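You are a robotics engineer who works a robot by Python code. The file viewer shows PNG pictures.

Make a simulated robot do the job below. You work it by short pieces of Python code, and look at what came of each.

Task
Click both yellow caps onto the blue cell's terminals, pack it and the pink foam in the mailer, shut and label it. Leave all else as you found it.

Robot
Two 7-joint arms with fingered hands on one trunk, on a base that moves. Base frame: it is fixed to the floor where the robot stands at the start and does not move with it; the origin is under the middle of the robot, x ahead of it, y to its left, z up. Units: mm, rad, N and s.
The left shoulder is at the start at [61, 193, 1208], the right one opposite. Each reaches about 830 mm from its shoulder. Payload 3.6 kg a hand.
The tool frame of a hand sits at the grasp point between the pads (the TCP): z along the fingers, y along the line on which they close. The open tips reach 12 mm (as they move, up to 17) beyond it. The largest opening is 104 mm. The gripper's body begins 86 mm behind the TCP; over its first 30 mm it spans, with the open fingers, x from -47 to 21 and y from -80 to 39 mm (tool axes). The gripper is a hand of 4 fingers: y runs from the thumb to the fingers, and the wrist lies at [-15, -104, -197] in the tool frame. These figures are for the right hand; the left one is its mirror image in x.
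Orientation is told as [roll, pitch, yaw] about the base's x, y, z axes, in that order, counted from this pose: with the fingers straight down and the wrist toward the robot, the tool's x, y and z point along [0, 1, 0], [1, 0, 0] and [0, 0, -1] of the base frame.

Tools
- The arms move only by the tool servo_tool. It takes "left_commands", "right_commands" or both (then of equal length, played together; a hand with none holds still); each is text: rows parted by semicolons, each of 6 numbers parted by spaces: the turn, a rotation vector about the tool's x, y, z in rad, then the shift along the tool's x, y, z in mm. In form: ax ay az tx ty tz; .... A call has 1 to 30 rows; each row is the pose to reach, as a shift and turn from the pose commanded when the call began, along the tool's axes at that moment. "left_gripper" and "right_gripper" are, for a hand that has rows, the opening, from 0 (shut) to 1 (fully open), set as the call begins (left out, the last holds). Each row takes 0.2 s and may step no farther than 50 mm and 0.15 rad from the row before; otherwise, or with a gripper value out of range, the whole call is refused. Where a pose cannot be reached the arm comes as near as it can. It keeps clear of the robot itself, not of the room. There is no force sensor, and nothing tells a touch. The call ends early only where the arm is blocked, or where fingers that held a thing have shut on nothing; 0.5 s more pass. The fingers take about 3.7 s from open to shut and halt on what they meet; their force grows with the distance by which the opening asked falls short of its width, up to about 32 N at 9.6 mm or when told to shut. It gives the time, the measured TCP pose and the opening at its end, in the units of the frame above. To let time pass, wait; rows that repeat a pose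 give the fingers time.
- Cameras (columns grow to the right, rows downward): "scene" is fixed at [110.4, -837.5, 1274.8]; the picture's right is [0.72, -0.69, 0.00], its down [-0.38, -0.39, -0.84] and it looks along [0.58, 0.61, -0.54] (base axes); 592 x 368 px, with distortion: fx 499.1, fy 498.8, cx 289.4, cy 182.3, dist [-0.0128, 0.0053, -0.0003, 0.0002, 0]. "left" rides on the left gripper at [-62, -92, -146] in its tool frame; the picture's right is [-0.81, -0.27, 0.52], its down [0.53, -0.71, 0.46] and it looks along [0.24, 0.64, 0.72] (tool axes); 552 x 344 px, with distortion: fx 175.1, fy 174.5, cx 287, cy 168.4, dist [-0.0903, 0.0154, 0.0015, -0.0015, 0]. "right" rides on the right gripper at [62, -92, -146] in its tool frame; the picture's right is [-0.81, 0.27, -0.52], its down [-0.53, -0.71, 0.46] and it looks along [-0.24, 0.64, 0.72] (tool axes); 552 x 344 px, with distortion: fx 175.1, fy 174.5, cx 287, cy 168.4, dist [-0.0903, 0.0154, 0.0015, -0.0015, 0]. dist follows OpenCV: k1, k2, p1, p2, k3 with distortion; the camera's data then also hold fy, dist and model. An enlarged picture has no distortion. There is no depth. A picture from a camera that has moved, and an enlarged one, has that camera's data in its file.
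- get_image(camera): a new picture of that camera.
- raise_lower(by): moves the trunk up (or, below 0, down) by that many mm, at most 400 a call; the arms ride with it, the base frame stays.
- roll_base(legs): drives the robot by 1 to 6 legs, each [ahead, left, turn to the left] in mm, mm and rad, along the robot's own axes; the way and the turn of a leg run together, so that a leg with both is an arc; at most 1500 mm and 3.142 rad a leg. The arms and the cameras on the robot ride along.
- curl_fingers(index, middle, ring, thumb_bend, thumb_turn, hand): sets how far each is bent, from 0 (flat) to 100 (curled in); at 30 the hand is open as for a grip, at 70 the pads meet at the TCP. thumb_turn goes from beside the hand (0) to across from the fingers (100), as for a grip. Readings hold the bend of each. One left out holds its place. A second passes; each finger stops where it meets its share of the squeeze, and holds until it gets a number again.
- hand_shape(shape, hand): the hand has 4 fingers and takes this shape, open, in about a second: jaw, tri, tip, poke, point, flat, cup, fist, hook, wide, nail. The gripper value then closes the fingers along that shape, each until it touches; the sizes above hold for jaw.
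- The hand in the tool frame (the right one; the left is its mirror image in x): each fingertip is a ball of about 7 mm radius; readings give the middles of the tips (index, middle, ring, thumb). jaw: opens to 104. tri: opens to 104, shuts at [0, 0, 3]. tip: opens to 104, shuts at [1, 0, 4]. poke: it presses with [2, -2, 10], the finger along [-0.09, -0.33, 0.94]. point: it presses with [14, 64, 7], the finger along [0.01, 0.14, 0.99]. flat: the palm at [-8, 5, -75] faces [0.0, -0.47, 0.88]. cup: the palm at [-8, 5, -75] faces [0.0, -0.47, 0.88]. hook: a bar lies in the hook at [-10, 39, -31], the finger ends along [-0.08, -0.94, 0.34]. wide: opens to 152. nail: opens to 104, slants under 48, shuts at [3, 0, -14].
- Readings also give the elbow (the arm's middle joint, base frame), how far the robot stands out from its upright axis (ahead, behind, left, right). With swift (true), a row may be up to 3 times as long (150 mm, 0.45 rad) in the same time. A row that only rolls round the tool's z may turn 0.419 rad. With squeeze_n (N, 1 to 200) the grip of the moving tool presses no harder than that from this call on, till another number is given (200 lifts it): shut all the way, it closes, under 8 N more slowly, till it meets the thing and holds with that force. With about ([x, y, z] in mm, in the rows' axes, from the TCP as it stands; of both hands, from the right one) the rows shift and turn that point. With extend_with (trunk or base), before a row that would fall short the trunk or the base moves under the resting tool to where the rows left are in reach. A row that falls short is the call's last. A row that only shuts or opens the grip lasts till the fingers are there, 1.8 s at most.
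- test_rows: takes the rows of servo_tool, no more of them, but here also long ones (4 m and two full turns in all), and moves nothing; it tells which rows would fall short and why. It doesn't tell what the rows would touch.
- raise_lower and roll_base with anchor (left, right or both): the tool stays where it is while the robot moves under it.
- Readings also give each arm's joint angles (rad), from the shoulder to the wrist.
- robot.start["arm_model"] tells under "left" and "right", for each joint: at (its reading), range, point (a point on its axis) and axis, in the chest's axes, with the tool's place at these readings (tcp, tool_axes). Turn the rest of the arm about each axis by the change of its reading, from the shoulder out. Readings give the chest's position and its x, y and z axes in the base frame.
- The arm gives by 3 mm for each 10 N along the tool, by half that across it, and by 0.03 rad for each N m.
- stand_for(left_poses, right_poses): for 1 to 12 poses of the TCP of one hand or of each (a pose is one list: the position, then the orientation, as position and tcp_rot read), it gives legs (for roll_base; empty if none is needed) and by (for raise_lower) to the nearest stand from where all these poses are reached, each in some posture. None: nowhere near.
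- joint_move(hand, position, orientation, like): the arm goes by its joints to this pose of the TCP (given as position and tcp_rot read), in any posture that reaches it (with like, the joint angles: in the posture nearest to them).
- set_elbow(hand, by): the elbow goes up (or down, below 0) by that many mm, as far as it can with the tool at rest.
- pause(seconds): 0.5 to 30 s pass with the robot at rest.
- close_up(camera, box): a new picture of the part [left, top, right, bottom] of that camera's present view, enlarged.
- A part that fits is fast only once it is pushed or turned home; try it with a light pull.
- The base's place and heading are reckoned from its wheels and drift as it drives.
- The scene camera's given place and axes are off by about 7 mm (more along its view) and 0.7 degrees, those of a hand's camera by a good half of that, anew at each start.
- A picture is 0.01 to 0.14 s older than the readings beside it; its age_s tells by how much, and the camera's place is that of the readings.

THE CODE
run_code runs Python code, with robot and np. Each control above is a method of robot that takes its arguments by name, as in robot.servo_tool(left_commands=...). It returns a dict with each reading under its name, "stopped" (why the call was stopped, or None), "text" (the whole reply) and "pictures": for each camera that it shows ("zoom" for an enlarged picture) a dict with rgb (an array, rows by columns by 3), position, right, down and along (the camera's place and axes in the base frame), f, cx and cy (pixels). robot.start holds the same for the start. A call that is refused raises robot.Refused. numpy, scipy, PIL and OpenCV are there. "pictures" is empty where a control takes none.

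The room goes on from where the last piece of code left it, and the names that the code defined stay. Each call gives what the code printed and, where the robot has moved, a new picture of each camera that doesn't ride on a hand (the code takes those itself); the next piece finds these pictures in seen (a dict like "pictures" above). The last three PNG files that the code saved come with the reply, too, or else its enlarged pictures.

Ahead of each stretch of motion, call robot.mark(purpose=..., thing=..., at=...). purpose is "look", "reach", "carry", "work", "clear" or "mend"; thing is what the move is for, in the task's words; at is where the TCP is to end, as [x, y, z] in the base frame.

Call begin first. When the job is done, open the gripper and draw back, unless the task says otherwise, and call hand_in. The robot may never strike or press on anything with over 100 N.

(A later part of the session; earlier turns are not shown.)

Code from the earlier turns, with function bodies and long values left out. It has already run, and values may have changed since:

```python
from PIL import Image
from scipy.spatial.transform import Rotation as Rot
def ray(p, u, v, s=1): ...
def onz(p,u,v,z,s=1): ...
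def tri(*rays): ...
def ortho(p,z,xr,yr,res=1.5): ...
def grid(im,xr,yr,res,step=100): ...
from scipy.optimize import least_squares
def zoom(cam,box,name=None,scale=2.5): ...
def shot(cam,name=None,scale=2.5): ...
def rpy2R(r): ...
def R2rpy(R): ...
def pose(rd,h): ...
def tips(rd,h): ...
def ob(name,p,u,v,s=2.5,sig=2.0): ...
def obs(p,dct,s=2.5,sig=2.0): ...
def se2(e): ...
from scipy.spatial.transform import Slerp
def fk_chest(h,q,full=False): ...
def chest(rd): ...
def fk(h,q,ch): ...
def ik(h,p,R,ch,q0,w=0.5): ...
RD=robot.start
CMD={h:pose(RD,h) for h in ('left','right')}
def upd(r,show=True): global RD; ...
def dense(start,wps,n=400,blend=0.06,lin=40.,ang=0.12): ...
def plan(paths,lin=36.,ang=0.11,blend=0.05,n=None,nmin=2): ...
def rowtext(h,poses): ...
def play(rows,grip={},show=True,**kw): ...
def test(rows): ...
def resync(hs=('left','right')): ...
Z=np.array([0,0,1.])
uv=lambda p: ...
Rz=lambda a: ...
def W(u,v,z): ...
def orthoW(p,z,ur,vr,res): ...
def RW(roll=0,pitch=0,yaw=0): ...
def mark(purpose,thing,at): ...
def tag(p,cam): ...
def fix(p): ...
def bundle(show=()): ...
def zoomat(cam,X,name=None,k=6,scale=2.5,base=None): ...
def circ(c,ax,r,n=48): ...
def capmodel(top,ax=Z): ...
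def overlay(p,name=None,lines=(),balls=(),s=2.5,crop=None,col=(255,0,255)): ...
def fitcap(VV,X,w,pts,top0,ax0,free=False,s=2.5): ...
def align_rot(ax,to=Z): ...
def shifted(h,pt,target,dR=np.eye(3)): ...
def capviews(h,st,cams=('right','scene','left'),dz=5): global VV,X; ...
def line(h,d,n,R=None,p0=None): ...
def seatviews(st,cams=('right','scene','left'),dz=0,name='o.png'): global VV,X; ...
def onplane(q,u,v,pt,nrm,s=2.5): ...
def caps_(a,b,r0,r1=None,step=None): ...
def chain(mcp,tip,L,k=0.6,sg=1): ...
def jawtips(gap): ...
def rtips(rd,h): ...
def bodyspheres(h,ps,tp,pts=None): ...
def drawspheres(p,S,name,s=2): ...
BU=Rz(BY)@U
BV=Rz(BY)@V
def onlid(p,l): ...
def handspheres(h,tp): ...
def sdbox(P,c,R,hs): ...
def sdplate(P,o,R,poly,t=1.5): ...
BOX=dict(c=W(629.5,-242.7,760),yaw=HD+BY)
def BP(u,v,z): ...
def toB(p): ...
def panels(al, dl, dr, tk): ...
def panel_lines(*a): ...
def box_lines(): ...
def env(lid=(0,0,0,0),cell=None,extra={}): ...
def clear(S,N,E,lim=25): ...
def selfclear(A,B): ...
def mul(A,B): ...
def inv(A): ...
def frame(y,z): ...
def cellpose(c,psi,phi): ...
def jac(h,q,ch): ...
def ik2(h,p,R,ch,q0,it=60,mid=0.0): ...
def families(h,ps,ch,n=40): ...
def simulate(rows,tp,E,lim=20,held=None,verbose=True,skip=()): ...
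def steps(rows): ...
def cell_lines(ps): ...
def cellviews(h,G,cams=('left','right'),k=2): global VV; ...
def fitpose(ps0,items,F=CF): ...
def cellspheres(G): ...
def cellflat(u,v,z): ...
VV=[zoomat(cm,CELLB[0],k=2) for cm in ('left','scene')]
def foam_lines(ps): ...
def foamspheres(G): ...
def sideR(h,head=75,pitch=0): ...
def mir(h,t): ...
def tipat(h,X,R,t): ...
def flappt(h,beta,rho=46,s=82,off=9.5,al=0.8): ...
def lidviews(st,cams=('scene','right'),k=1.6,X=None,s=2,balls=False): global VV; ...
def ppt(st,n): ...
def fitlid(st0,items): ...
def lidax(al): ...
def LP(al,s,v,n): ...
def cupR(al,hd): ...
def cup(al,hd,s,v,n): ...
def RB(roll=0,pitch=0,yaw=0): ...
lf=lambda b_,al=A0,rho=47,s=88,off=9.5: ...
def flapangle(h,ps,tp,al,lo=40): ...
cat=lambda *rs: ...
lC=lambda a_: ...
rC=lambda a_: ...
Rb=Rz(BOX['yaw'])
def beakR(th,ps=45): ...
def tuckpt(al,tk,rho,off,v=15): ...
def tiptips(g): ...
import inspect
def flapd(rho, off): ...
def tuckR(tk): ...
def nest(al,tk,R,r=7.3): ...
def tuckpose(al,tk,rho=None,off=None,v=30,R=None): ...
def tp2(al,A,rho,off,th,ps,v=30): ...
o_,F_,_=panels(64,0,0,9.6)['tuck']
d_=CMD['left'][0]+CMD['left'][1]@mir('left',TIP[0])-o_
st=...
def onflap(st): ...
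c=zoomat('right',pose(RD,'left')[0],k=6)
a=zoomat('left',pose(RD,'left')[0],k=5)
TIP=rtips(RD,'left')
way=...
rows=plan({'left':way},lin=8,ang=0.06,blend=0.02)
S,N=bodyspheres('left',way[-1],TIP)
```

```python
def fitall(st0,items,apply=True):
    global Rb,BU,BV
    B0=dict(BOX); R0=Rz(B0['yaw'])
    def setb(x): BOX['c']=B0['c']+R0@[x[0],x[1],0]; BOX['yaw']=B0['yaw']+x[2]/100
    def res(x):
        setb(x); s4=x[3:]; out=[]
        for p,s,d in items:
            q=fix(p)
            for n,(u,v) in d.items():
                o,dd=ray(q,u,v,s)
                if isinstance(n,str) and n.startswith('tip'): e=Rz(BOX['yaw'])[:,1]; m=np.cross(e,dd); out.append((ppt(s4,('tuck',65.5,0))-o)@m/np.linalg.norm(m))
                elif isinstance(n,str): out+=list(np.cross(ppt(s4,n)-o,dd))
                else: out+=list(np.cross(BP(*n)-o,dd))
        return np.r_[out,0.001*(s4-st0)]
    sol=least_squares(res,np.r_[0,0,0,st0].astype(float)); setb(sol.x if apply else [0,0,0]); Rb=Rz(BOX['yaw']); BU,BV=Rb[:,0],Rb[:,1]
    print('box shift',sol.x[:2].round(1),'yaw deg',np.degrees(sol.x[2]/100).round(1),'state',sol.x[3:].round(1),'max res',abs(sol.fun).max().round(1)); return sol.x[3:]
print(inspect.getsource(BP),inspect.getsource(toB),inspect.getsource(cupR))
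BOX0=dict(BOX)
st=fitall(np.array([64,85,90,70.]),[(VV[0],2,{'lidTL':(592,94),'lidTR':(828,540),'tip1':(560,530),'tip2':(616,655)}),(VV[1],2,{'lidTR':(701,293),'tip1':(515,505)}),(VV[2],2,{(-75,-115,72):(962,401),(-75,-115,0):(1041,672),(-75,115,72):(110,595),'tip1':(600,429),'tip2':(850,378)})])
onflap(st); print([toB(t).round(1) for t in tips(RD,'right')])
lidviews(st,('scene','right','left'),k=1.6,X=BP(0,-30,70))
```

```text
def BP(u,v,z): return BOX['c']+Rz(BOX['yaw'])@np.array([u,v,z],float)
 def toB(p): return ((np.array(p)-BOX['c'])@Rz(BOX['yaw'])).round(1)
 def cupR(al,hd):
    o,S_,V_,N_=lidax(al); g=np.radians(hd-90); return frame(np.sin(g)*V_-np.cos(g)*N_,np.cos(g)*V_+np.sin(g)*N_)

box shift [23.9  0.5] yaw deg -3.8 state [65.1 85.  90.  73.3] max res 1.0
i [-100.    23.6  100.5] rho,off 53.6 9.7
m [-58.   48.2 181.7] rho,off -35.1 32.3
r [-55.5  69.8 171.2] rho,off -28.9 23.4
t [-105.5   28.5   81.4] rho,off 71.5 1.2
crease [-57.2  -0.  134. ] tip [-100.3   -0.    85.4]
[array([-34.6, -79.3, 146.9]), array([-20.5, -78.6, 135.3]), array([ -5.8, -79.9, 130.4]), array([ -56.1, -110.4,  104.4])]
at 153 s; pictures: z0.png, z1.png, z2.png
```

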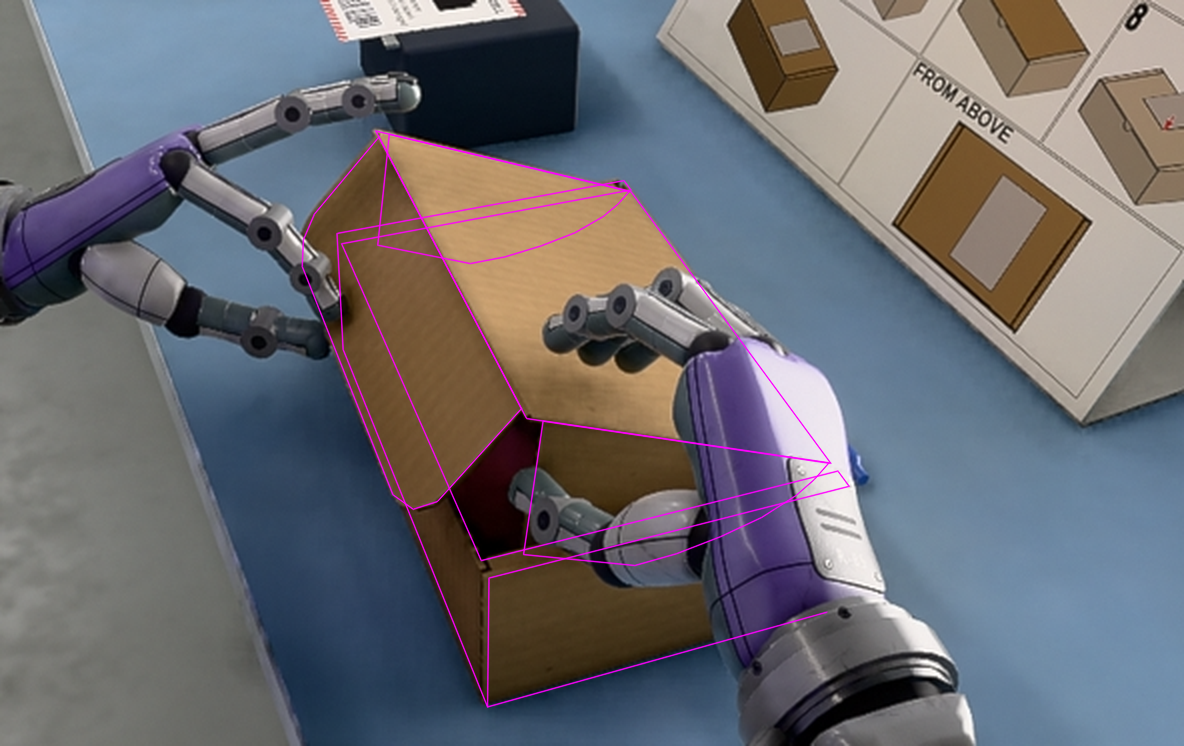

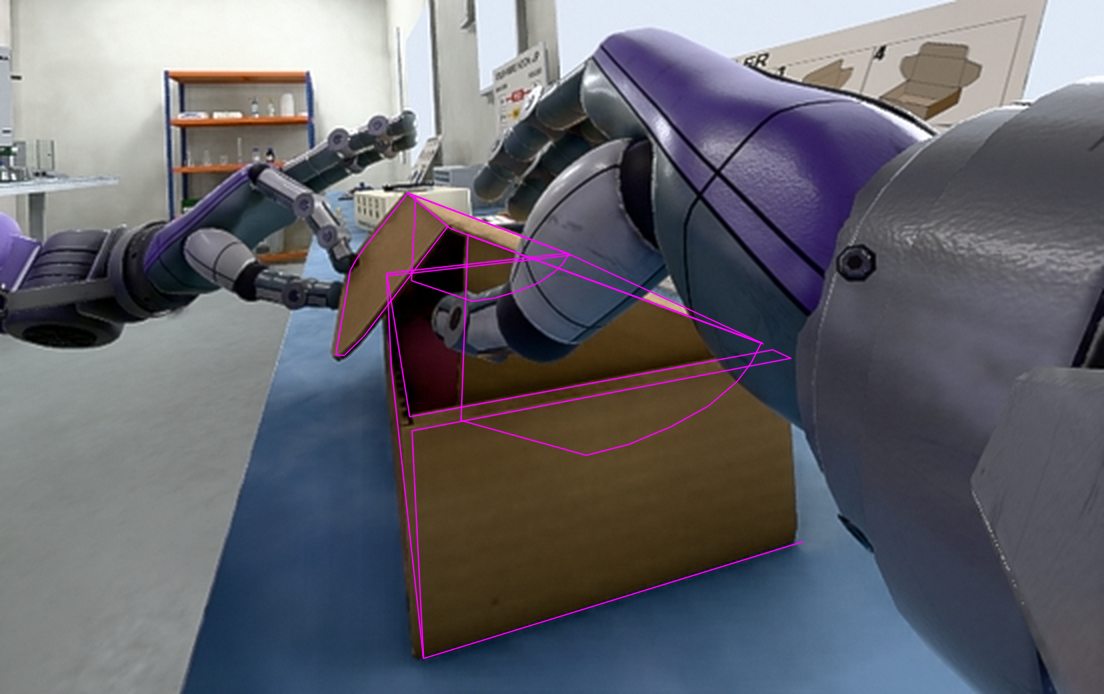

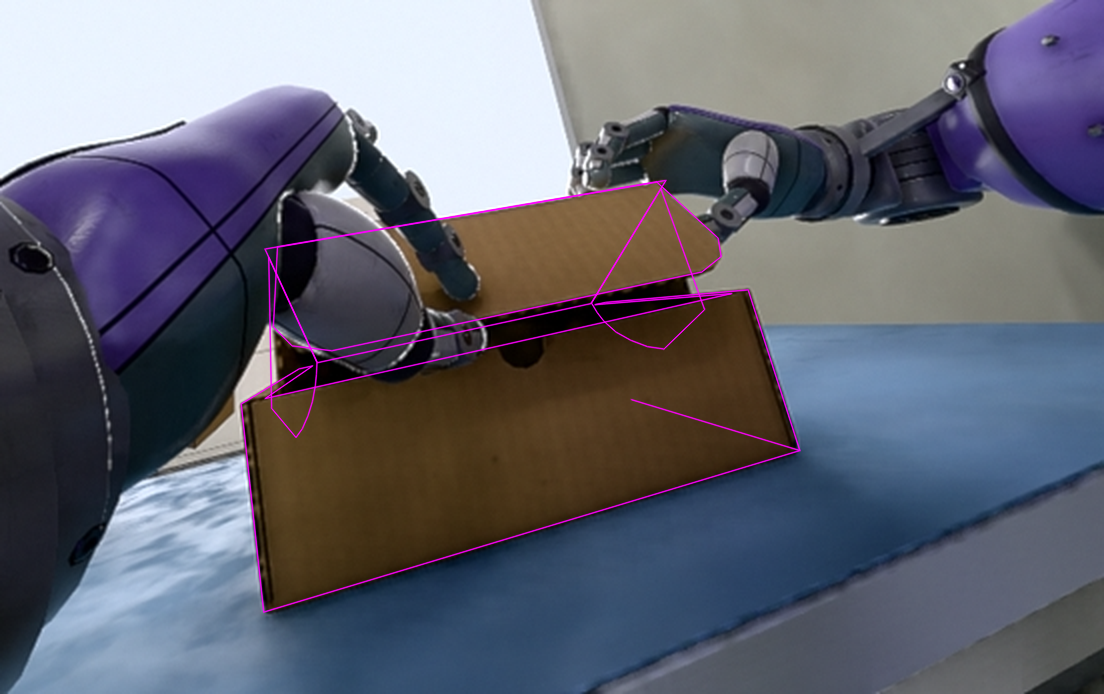

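```python
b=zoomat('scene',BP(-50,-90,85),'a.png',k=6)
c=zoomat('right',BP(-55,-80,80),'b.png',k=5)
a=zoomat('left',BP(-70,0,80),'c.png',k=2.6)
Image.fromarray((255*(np.array(Image.open('b.png'))/255.)**0.55).astype(np.uint8)).save('b.png')
Image.fromarray((255*(np.array(Image.open('c.png'))/255.)**0.55).astype(np.uint8)).save('c.png')
print('plug end',toB(onz(fix(VV[0]),865,478,765,2)) )
```

```text
plug end [127.3 -54.7   5. ]
at 153 s; pictures: a.png, b.png, c.png
```

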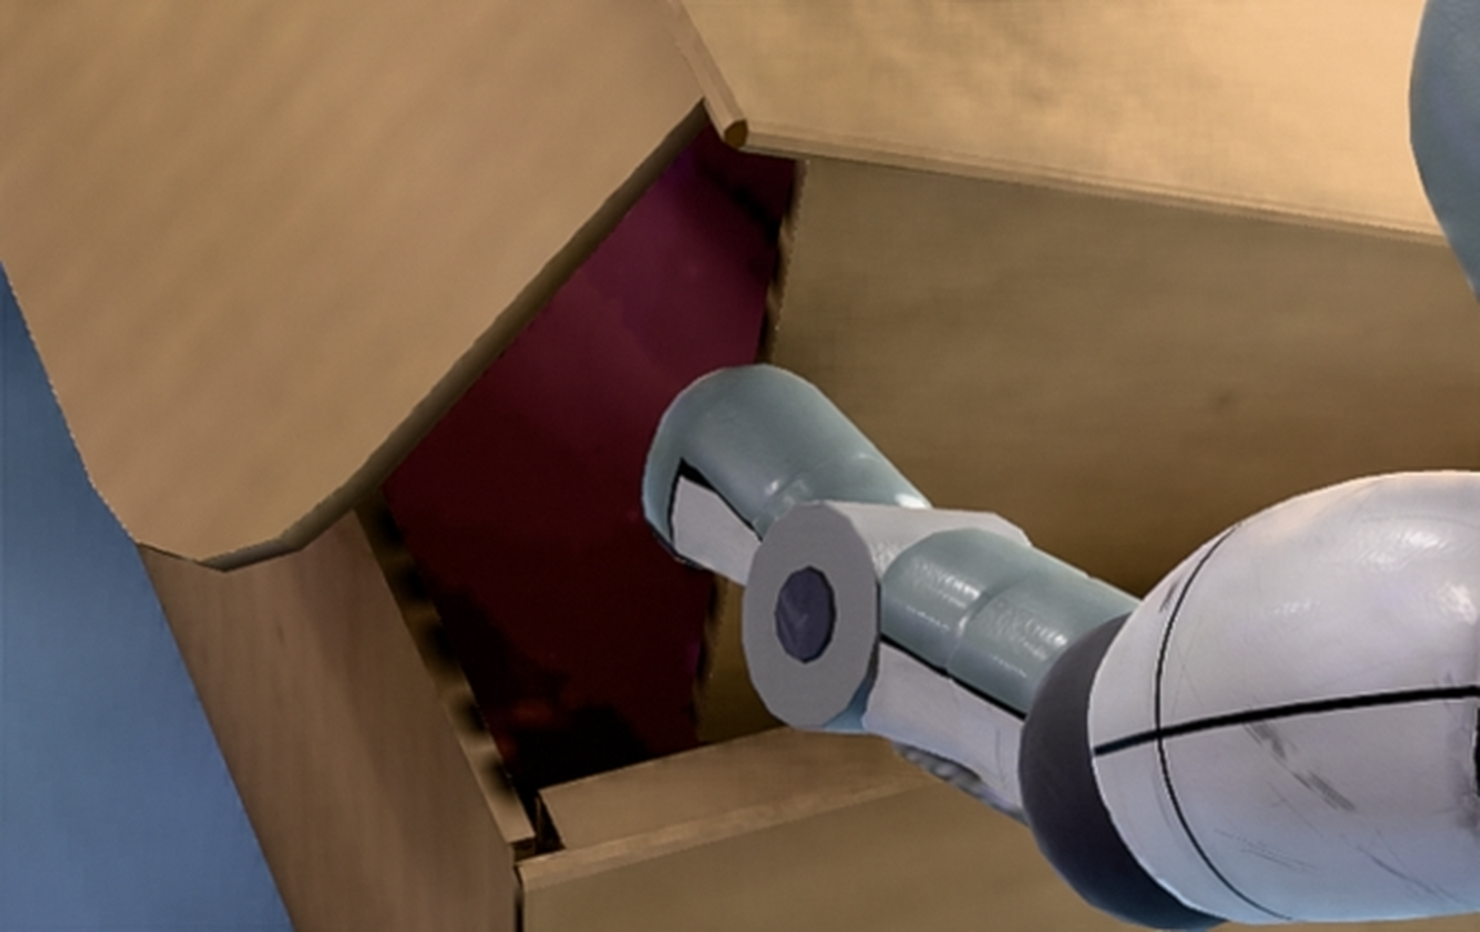

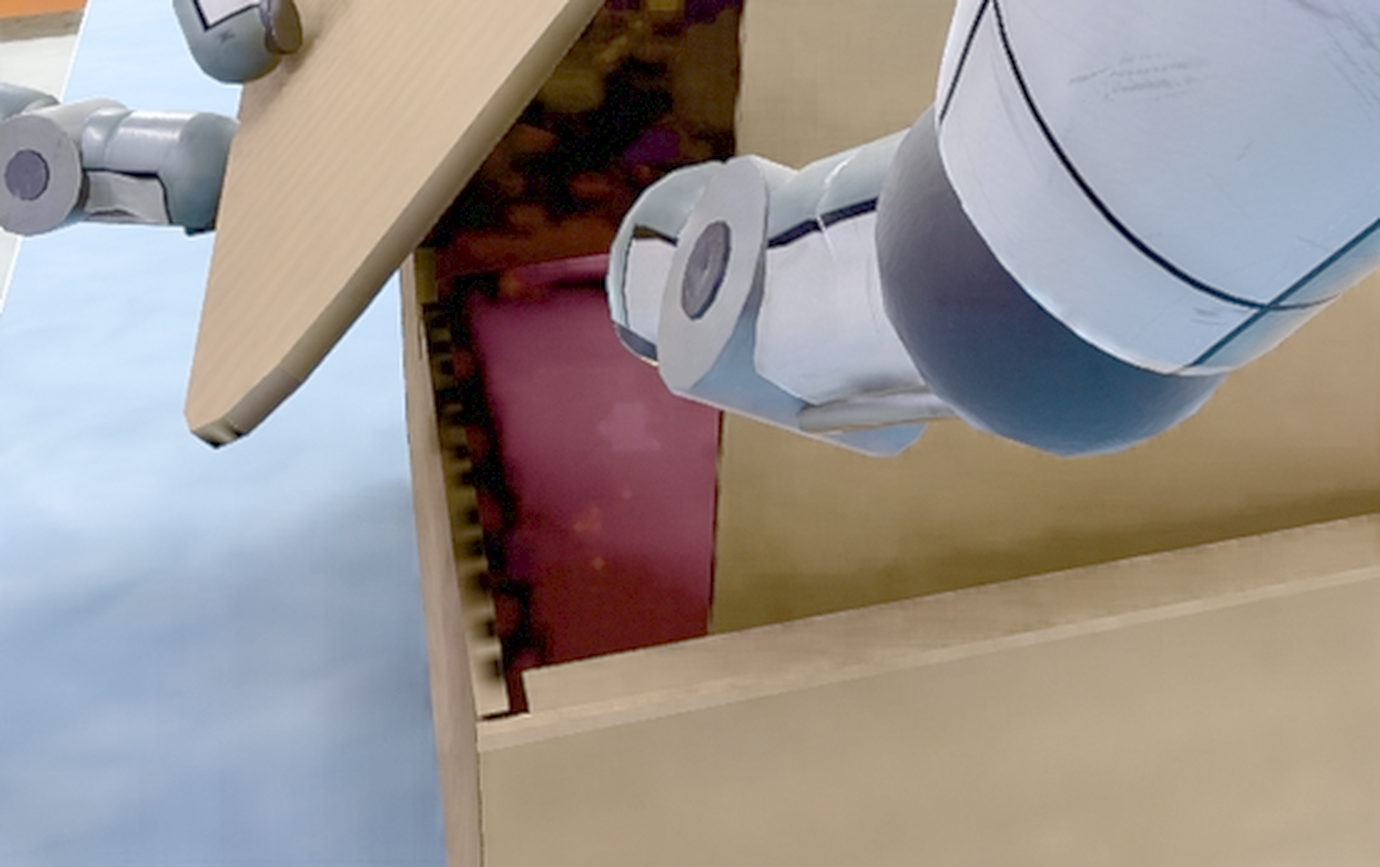

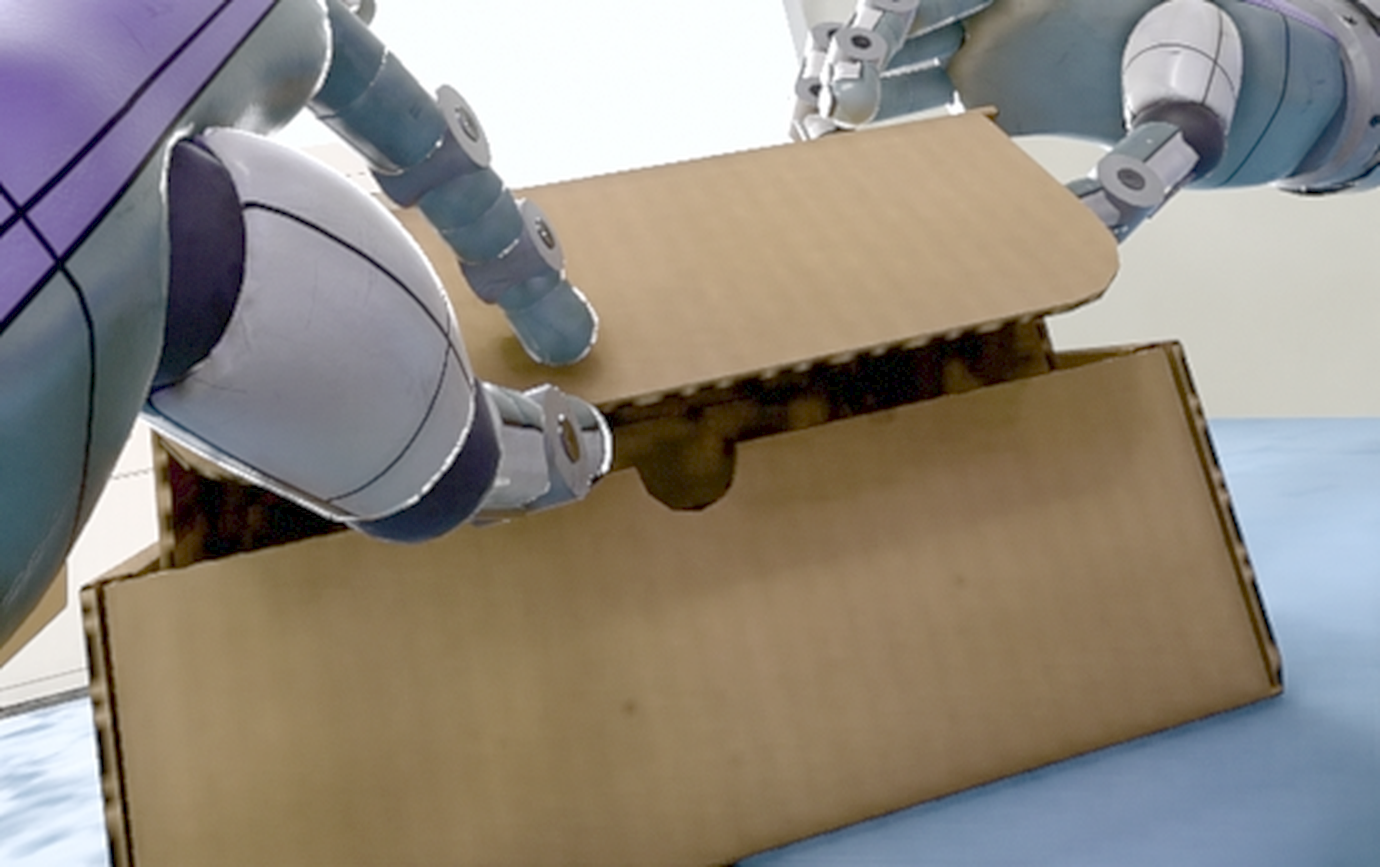

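```python
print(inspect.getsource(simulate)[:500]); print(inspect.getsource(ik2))
print([j['range'] for j in robot.start['arm_model']['right']['joints']] if 'joints' in robot.start['arm_model']['right'] else robot.start['arm_model']['right'])
def downR(head,pitch,roll=0):
    # head: where the fingers point (deg from +u toward +v), pitch: below level; y (fingers' side) up/ahead
    a,p=np.radians([head,pitch]); hd=np.array([np.cos(a),np.sin(a),0]); z=np.cos(p)*hd-np.sin(p)*Z; y=np.sin(p)*hd+np.cos(p)*Z
    Q=Rot.from_rotvec(np.radians(roll)*hd).as_matrix(); return frame(Rb@Q@y,Rb@Q@z)
T0=jawtips(0)
print((Rb.T@CMD['right'][1]).round(2))
```

```text
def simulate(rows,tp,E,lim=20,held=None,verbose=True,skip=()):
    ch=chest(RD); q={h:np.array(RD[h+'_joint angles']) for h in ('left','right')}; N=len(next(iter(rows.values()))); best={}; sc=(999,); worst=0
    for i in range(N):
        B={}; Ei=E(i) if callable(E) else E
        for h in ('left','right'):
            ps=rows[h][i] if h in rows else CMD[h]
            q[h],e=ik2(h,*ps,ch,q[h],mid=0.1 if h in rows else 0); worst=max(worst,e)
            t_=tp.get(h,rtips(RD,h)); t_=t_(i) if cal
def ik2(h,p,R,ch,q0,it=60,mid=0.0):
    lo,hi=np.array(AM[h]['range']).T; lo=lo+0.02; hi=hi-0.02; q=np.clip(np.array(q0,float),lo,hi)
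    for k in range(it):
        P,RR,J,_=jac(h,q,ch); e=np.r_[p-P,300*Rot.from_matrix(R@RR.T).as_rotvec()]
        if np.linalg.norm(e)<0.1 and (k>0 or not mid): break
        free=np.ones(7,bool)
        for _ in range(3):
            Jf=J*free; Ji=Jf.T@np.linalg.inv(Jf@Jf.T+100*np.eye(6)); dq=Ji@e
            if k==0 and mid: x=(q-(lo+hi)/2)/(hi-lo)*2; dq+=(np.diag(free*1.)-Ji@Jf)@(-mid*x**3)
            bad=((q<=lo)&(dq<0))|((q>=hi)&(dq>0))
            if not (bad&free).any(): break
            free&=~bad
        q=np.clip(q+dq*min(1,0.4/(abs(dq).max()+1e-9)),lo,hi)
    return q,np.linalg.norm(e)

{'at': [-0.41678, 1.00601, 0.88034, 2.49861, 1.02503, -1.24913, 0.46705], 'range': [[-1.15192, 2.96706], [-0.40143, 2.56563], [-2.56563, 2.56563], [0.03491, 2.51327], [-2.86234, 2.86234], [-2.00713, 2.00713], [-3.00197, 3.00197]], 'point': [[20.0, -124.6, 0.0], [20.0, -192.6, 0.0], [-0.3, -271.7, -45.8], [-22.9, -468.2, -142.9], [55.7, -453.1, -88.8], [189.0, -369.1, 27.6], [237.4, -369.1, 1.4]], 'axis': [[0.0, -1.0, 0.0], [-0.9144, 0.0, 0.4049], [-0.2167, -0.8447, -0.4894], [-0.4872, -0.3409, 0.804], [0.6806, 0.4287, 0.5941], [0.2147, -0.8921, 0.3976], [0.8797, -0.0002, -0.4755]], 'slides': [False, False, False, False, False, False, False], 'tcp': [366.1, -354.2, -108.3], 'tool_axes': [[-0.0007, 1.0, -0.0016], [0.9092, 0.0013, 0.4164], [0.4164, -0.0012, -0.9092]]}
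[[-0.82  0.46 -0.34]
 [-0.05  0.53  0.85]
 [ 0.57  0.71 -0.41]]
at 153 s; pictures: none, as the robot has not moved
```

```python
ch=chest(RD); E_=env((59,88,90,107)); q0=np.array(RD['right_joint angles'])
def brace(head,pitch,roll,v,z,tp=T0):
    R=downR(head,pitch,roll)
    for u in np.arange(130,70,-0.5):
        ps=tipat('right',BP(u,v,z),R,tp[0]); S,N=bodyspheres('right',ps,tp); c=clear(S,N,{k:E_[k] for k in ('back','lid','wallR')},0.3)
        if c: break
    return ps,u,c
for head in (50,70,85,95):
  for pitch in (50,70,90):
    for roll in (-20,0):
        ps,u,c=brace(head,pitch,roll,-5,60)
        q,e=ik2('right',*ps,ch,q0,it=100); S,N=bodyspheres('right',ps,T0,jac('right',q,ch)[3])
        print(head,pitch,roll,'u',u,'ik',round(e,1),q.round(1),clear(S,N,E_,10)[:4])
```

```text
50 50 -20 u 130.0 ik 0.0 [ 0.7  0.  -0.3  1.3  1.1 -0.5 -1.4] [(-19.1, 'dustR/camera'), (-11.6, 'dustR/cuff'), (-11.6, 'lid/cuff'), (-5.6, 'lid/palm')]
50 50 0 u 130.0 ik 0.0 [ 0.8  0.  -0.3  1.2  1.3 -0.6 -1.2] [(-16.6, 'dustR/camera'), (0.2, 'lid/camera'), (2.6, 'lid/palm'), (3.2, 'lid/thumbB')]
50 70 -20 u 130.0 ik 0.0 [ 0.8  0.  -0.5  1.4  0.4 -0.8 -0.6] [(-20.3, 'lid/camera'), (-14.2, 'tuck/camera')]
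50 70 0 u 105.5 ik 0.0 [ 0.9  0.1 -0.5  1.4  0.7 -0.8 -0.4] [(-0.1, 'lid/thumbP'), (0.9, 'back/thumbP'), (3.9, 'back/thumbD'), (4.3, 'lid/camera')]
50 90 -20 u 101.5 ik 0.0 [ 1.   0.  -0.7  1.4  0.2 -1.2 -0.2] [(0.1, 'lid/thumbP'), (1.1, 'lid/thumbD'), (1.8, 'back/thumbP'), (2.4, 'back/thumbD')]
50 90 0 u 96.5 ik 0.0 [ 1.1  0.1 -0.7  1.3  0.6 -1.1 -0.2] [(0.1, 'lid/thumbP'), (0.9, 'lid/thumbD'), (1.6, 'back/thumbP'), (1.7, 'back/thumbD')]
70 50 -20 u 113.0 ik 0.0 [ 0.9  0.  -0.2  1.1  1.5 -0.9 -1.8] [(0.2, 'lid/thumbB'), (1.9, 'lid/thumbM'), (2.6, 'dustR/palm'), (2.6, 'lid/palm')]
70 50 0 u 104.0 ik 0.0 [ 0.9  0.1 -0.3  1.   1.5 -1.  -1.5] [(-0.1, 'lid/thumbM'), (1.0, 'back/thumbM'), (1.7, 'lid/thumbB'), (2.1, 'lid/thumbP')]
70 70 -20 u 125.5 ik 0.1 [ 1.   0.1 -0.5  1.3  1.  -0.8 -1.1] [(0.1, 'dustR/camera'), (0.1, 'lid/camera')]
70 70 0 u 92.5 ik 0.0 [ 1.   0.2 -0.5  1.2  1.2 -1.  -0.9] [(0.1, 'lid/thumbP'), (0.3, 'back/thumbP'), (2.3, 'back/thumbD'), (2.8, 'lid/thumbD')]
70 90 -20 u 93.0 ik 0.0 [ 1.1  0.1 -0.8  1.4  0.5 -1.1 -0.6] [(0.1, 'lid/thumbP'), (1.0, 'lid/thumbD'), (1.8, 'back/thumbP'), (1.9, 'back/thumbD')]
70 90 0 u 86.5 ik 0.0 [ 1.2  0.1 -0.8  1.2  0.9 -1.2 -0.6] [(-0.1, 'lid/thumbP'), (0.0, 'lid/thumbD'), (0.6, 'back/thumbD'), (1.5, 'back/thumbP')]
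85 50 -20 u 95.0 ik 0.0 [ 1.   0.1 -0.3  0.9  1.6 -1.2 -2. ] [(0.1, 'lid/thumbM'), (0.6, 'lid/thumbB'), (1.2, 'back/thumbM'), (3.3, 'back/thumbB')]
85 50 0 u 88.0 ik 0.0 [ 1.1  0.  -0.3  0.7  1.6 -1.3 -1.7] [(0.2, 'lid/thumbM'), (1.3, 'back/thumbM'), (2.9, 'lid/thumbP'), (3.2, 'back/thumbP')]
85 70 -20 u 90.0 ik 0.0 [ 1.   0.1 -0.5  1.3  1.2 -1.  -1.4] [(0.2, 'lid/indexM'), (0.8, 'back/indexM'), (1.0, 'lid/indexD'), (1.3, 'back/indexD')]
85 70 0 u 84.0 ik 0.0 [ 1.1  0.1 -0.5  1.   1.3 -1.2 -1.3] [(0.2, 'lid/indexM'), (0.7, 'back/indexD'), (0.7, 'lid/indexD'), (0.8, 'back/indexM')]
85 90 -20 u 89.5 ik 0.0 [ 1.1  0.2 -0.7  1.4  0.8 -1.1 -0.9] [(0.1, 'lid/indexM'), (0.8, 'back/indexM'), (1.6, 'back/indexD'), (1.6, 'lid/indexD')]
85 90 0 u 83.5 ik 0.0 [ 1.3  0.1 -0.7  1.   1.1 -1.2 -1. ] [(-0.2, 'lid/indexM'), (0.1, 'back/indexM'), (0.3, 'lid/indexD'), (0.5, 'back/indexD')]
95 50 -20 u 90.0 ik 0.0 [ 1.2  0.  -0.3  0.5  1.6 -1.4 -2.2] [(0.2, 'lid/indexM'), (0.8, 'back/indexM'), (0.9, 'lid/indexD'), (1.3, 'back/indexD')]
95 50 0 u 84.0 ik 12.8 [ 1.3  0.  -0.4  0.5  1.7 -1.4 -1.8] [(0.2, 'lid/indexM'), (0.6, 'back/indexD'), (0.7, 'lid/indexD'), (0.8, 'back/indexM')]
95 70 -20 u 90.5 ik 0.0 [ 1.1  0.1 -0.5  1.1  1.3 -1.1 -1.6] [(0.1, 'lid/indexM'), (0.8, 'back/indexM'), (0.9, 'lid/indexD'), (1.3, 'back/indexD')]
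95 70 0 u 84.5 ik 0.0 [ 1.3  0.  -0.5  0.7  1.4 -1.3 -1.5] [(0.1, 'lid/indexM'), (0.6, 'lid/indexD'), (0.7, 'back/indexD'), (0.7, 'back/indexM')]
95 90 -20 u 91.5 ik 0.0 [ 1.1  0.1 -0.7  1.3  1.  -1.1 -1.2] [(0.3, 'lid/indexM'), (1.0, 'back/indexM'), (2.1, 'back/indexD'), (2.1, 'lid/indexD')]
95 90 0 u 85.0 ik 0.0 [ 1.4  0.  -0.7  0.8  1.2 -1.3 -1.2] [(-0.2, 'lid/indexM'), (0.0, 'back/indexM'), (0.3, 'lid/indexD'), (0.5, 'back/indexD')]
at 153 s; pictures: none, as the robot has not moved
```

```python
TR=rtips(RD,'right')
for head in (80,84,88):
    ps,u,c=brace(head,70,-6,15,62,TR)
    q,e=ik2('right',*ps,ch,q0,it=100); S,N=bodyspheres('right',ps,TR,jac('right',q,ch)[3])
    print(head,'u',u,'ik',round(e,1),q.round(1),clear(S,N,env((55,88,90,107)),25)[:14])
BR,u,c=brace(85,70,-6,15,62,TR); print(u)
Rm=Slerp([0,1],Rot.from_matrix([CMD['right'][1],BR[1]]))
p0=CMD['right'][0]
way=[(p0+Rb@[22,-4,28],Rm(0.3).as_matrix()),(BP(55,-60,150),Rm(0.75).as_matrix()),(BR[0]+Rb@[10,-8,50],BR[1]),(BR[0]+Rb@[9,0,4],BR[1]),(BR[0]+Rb@[1,0,0],BR[1])]
rowsR=plan({'right':way},lin=30,ang=0.1,blend=0.04)
simulate(rowsR,{},env(tuple(st)),25); steps(rowsR); test(rowsR)
```

```text
80 u 93.5 ik 0.0 [ 1.1  0.1 -0.5  1.1  1.2 -1.1 -1.2] [(-0.0, 'lid/thumbP'), (0.5, 'back/thumbP'), (3.0, 'back/thumbD'), (6.7, 'lid/thumbD'), (7.0, 'lid/thumbM'), (8.3, 'lid/indexM'), (8.8, 'back/indexM'), (8.8, 'lid/indexD'), (9.1, 'back/indexD'), (10.3, 'back/thumbM'), (14.0, 'lid/thumbB'), (21.2, 'back/thumbB'), (21.4, 'lid/indexP'), (24.5, 'back/indexP')]
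84 u 88.5 ik 0.0 [ 1.1  0.1 -0.5  1.1  1.3 -1.1 -1.3] [(-0.1, 'lid/thumbP'), (0.3, 'back/thumbP'), (2.6, 'back/thumbD'), (3.4, 'lid/indexM'), (3.8, 'lid/indexD'), (4.0, 'back/indexD'), (4.2, 'back/indexM'), (6.4, 'lid/thumbD'), (7.1, 'lid/thumbM'), (10.4, 'back/thumbM'), (14.4, 'lid/thumbB'), (18.6, 'lid/indexP'), (21.2, 'back/thumbB'), (22.3, 'lid/middleM')]
88 u 85.0 ik 0.0 [ 1.1  0.1 -0.5  1.   1.3 -1.2 -1.4] [(0.1, 'lid/indexM'), (0.3, 'lid/indexD'), (0.5, 'back/indexD'), (1.2, 'back/indexM'), (1.4, 'lid/thumbP'), (1.6, 'back/thumbP'), (3.7, 'back/thumbD'), (7.2, 'lid/thumbD'), (8.2, 'lid/thumbM'), (10.9, 'back/thumbM'), (15.6, 'lid/thumbB'), (16.7, 'lid/indexP'), (18.6, 'lid/middleM'), (19.0, 'back/middleM')]
87.5
rows 15 ik 0.0 self (115.2, 'middleD', 'indexD', 5) {'right': array([ 1.12,  0.15, -0.59,  1.05,  1.36, -1.08, -1.31])}
[(-3.6, 'r:dustR/thumbD', 0), (1.2, 'r:lid/thumbP', 14), (1.5, 'r:back/thumbP', 14), (3.3, 'r:lid/thumbD', 2), (3.4, 'r:lid/indexM', 14), (3.7, 'r:back/thumbD', 14), (3.8, 'r:lid/indexD', 14), (4.0, 'r:back/indexD', 14), (4.1, 'r:back/indexM', 14), (8.4, 'r:lid/thumbM', 14), (10.8, 'r:back/thumbM', 14), (10.9, 'r:lid/middleD', 0), (12.8, 'r:lid/ringD', 0), (15.1, 'r:tuck/thumbD', 0), (16.4, 'r:dustR/thumbP', 0), (17.5, 'r:lid/thumbB', 14), (20.1, 'r:lid/indexP', 14), (20.3, 'r:tuck/indexD', 0), (21.4, 'r:back/thumbB', 14), (22.2, 'r:lid/middleM', 14), (22.6, 'r:back/middleM', 14), (22.8, 'r:dustR/middleD', 0)]
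right max step 28.8 0.097
every row is in reach
right fingertips at the last pose, as now bent (base frame): [[602.0, -494.0, 822.0], [616.0, -503.0, 823.0], [630.0, -511.0, 829.0], [580.0, -543.0, 804.0]]
at 153 s; pictures: scene
```

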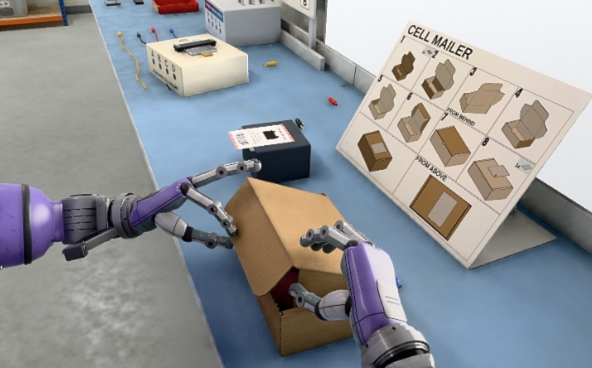

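```python
BR,u,c=brace(87,70,-6,15,62,TR); print(u)
Rm=Slerp([0,1],Rot.from_matrix([CMD['right'][1],BR[1]]))
way=[(p0+Rb@[14,-16,16],Rm(0.18).as_matrix()),(BP(45,-72,140),Rm(0.68).as_matrix()),(BR[0]+Rb@[9,-12,48],BR[1]),(BR[0]+Rb@[8,0,5],BR[1]),(BR[0]+Rb@[0,0,0],BR[1])]
rowsR=plan({'right':way},lin=30,ang=0.1,blend=0.04)
simulate(rowsR,{},env(tuple(st)),10); steps(rowsR)
print([min(c[0] for c in clear(*bodyspheres('right',ps,TR),env(tuple(st)),80)) for ps in rowsR['right']])
mark('mend','mailer (brace its back wall)',way[-1][0])
play(rowsR)
lidviews(st,('scene','right','left'),k=1.6,X=BP(0,-10,70))
```

```text
85.0
rows 15 ik 0.0 self (118.5, 'indexD', 'indexD', 0) {'right': array([ 1.13,  0.15, -0.59,  1.02,  1.38, -1.11, -1.35])}
[(-1.7, 'r:dustR/thumbD', 0), (0.1, 'r:lid/indexM', 14), (0.2, 'r:lid/thumbP', 14), (0.3, 'r:lid/indexD', 14), (0.4, 'r:back/thumbP', 14), (0.5, 'r:back/indexD', 14), (1.2, 'r:back/indexM', 14), (2.5, 'r:back/thumbD', 14), (5.0, 'r:lid/thumbD', 4), (8.1, 'r:lid/thumbM', 14)]
right max step 24.8 0.097
[-1.7, 3.7, 10.4, 9.8, 5.0, 5.2, 10.6, 17.1, 19.1, 18.3, 17.0, 15.0, 9.0, 3.3, 0.1]
left [ 437.4 -396.6  853. ] [-0.653 -1.049 -0.388] gap 0.4 err [-1.1 -0.6 -1. ] [-0.004 -0.    -0.002] q [-0.12  0.02  0.08  1.9   2.26 -0.7  -1.89]
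right [ 589.7 -519.2  817.8] [-0.11  -0.348  1.1  ] gap 39.8 err [-2.  -0.1  0.9] [0.001 0.001 0.002] q [ 1.11  0.12 -0.52  1.02  1.32 -1.15 -1.35]
t 156.2 chest [91.6, -350.1, 1218.6]
at 156 s; pictures: scene, z0.png, z1.png, z2.png
```

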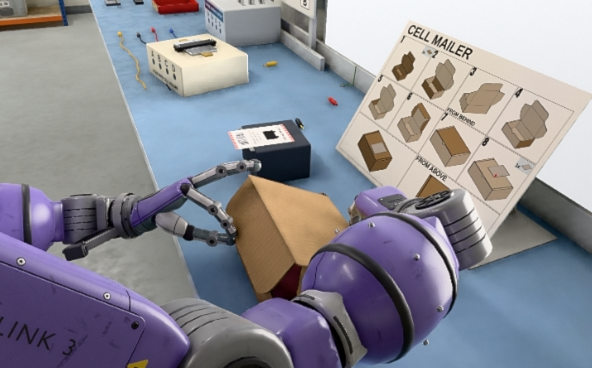

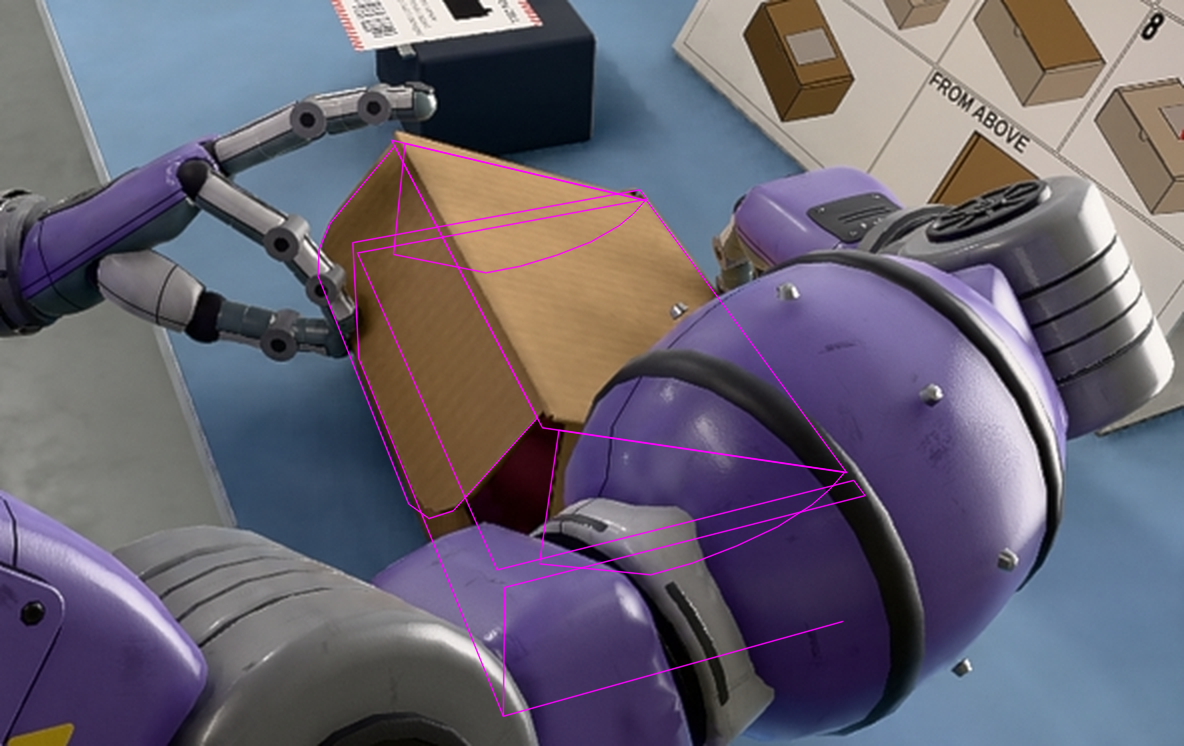

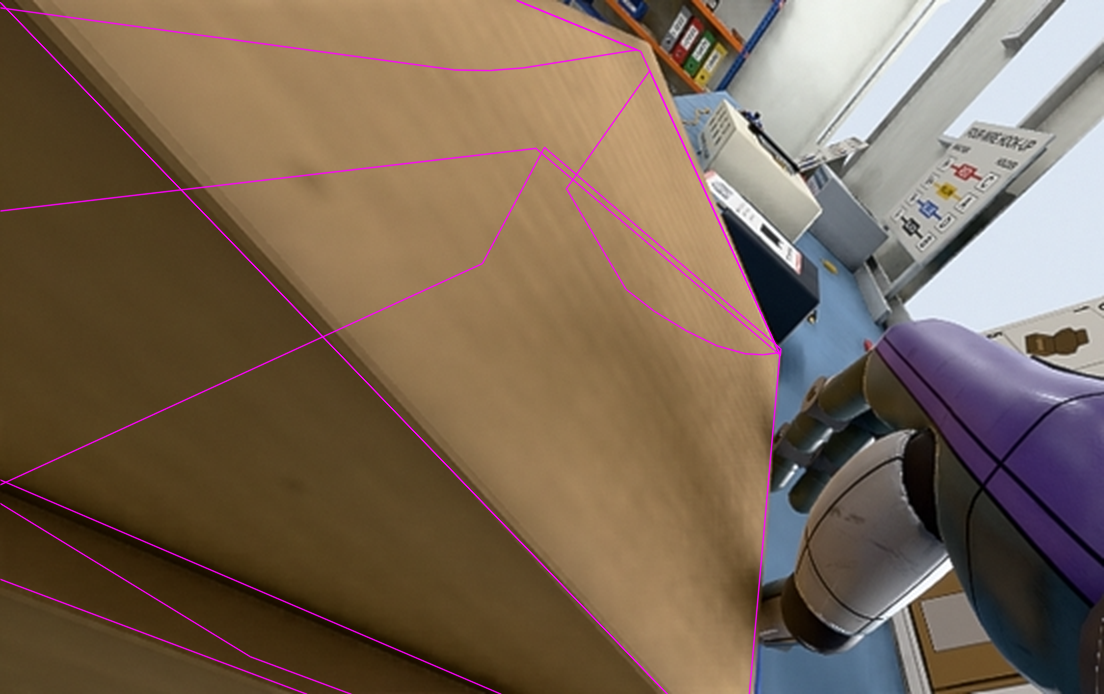

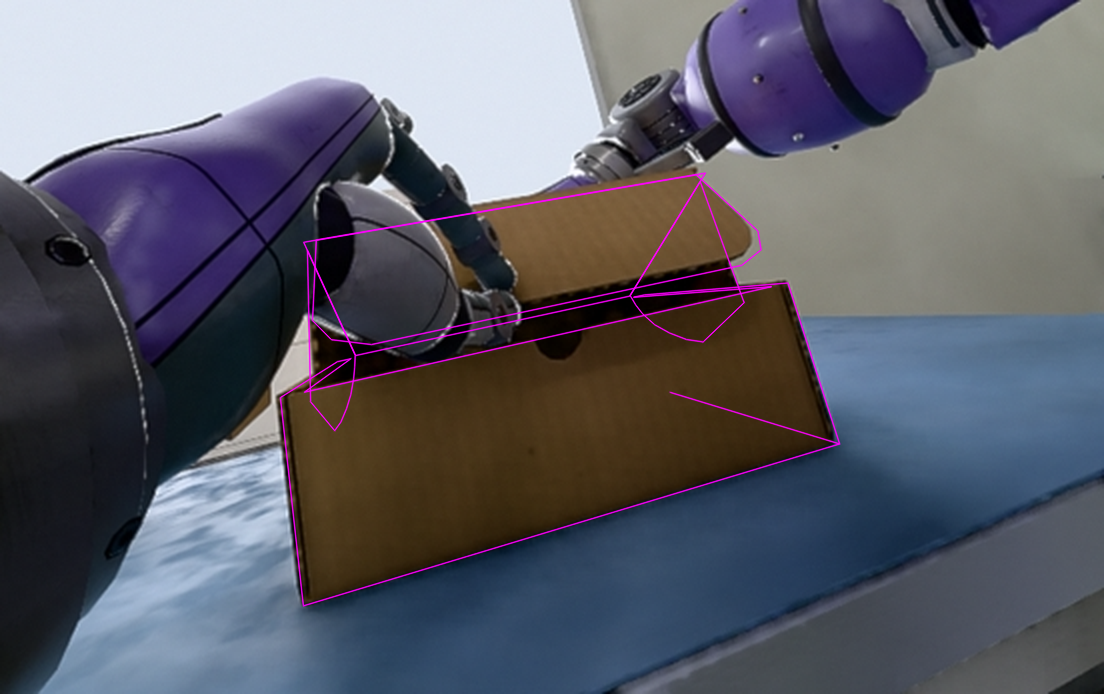

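```python
TIP=rtips(RD,'left'); print(RD['left_bend'],TIP)
st=fitlid(np.array([63,88,90,76.]),[(VV[0],2,{'lidTL':(398,133),'lidTR':(549,418),'tip1':(414,498)}),(VV[2],2,{'tip1':(600,285),'tip2':(700,266)})]); onflap(st)
nn={A:nest(58,A-58,beakR(30,37))[0] for A in (146,155,165)}; print(nn)
way=[tp2(60.5,147,min(nn[146],60)-1,7.8,30,35,v=24),tp2(58.5,156,min(nn[155],58)-1,7.5,30,34,v=23),tp2(57.5,166,53,7.5,30,33,v=22)]
rows=plan({'left':way},lin=7,ang=0.06,blend=0.02); steps(rows)
print((Rb.T@CMD['left'][1]).round(2),(Rb.T@way[0][1]).round(2))
S,N=bodyspheres('left',way[-1],TIP); print(clear(S,N,env((57.5,88,90,108)),10))
mark('work','mailer lid (tuck flap)',way[-1][0])
play(rows,squeeze_n=200)
print(RD['left_bend'],RD['left_fingertips'],RD['right_fingertips'])
lidviews((57.5,88,90,107),('scene','left'),k=2.2,X=BP(-50,0,90))
```

```text
[71.0, 5.0, 4.0, 73.0, 100.0] [[  5.7   6.    3.5]
 [-10.2  99.9 -13.1]
 [-31.7  92.3 -18.8]
 [  0.9  -5.9   2.9]]
lid,dustL,dustR,tuck [63.4 88.  90.  75.5] max res 1.3
i [-99.4  23.4  98.5] rho,off 58.7 7.4
m [-57.4  49.1 181.7] rho,off -31.7 30.4
r [-55.2  69.8 170.9] rho,off -24.9 21.6
t [-103.5   27.3   87. ] rho,off 70.0 2.9
crease [-55.3  -0.  137.9] tip [-98.   -0.   88.9]
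{146: np.float64(59.2), 155: np.float64(57.2), 165: np.float64(25.0)}
left max step 6.4 0.026
[[ 0.47  0.5   0.73]
 [ 0.83  0.03 -0.55]
 [-0.3   0.87 -0.4 ]] [[ 0.5   0.5   0.71]
 [ 0.82 -0.   -0.57]
 [-0.29  0.87 -0.41]]
[(-2.8, 'tuck/thumbD'), (-1.8, 'tuck/indexD'), (3.9, 'lid/ringM'), (3.9, 'tuck/ringM'), (6.7, 'tuck/indexM'), (7.2, 'lid/ringP'), (7.2, 'tuck/ringP'), (8.9, 'front/thumbD')]
left [ 463.7 -411.6  856.5] [-0.584 -1.051 -0.454] gap 0.4 err [-1.3 -0.1  0.5] [-0.005 -0.002 -0.003] q [-0.04  0.05  0.05  1.87  2.2  -0.64 -1.84]
right [ 589.6 -519.2  818.2] [-0.11  -0.346  1.1  ] gap 39.8 err [-2.1 -0.1  1.3] [-0.     0.002  0.002] q [ 1.11  0.12 -0.52  1.03  1.32 -1.15 -1.35]
t 157.9 chest [91.6, -349.9, 1218.6]
[72.0, 4.0, 4.0, 71.0, 100.0] [[-6.0, 4.1, 0.9], [9.6, 99.8, -13.6], [31.8, 93.6, -17.7], [-0.8, -6.0, 2.4]] [[6.1, 26.9, 3.7], [-12.1, 25.6, 4.1], [-26.9, 28.1, -0.1], [-0.1, -26.3, 2.5]]
at 158 s; pictures: scene, z0.png, z1.png
```

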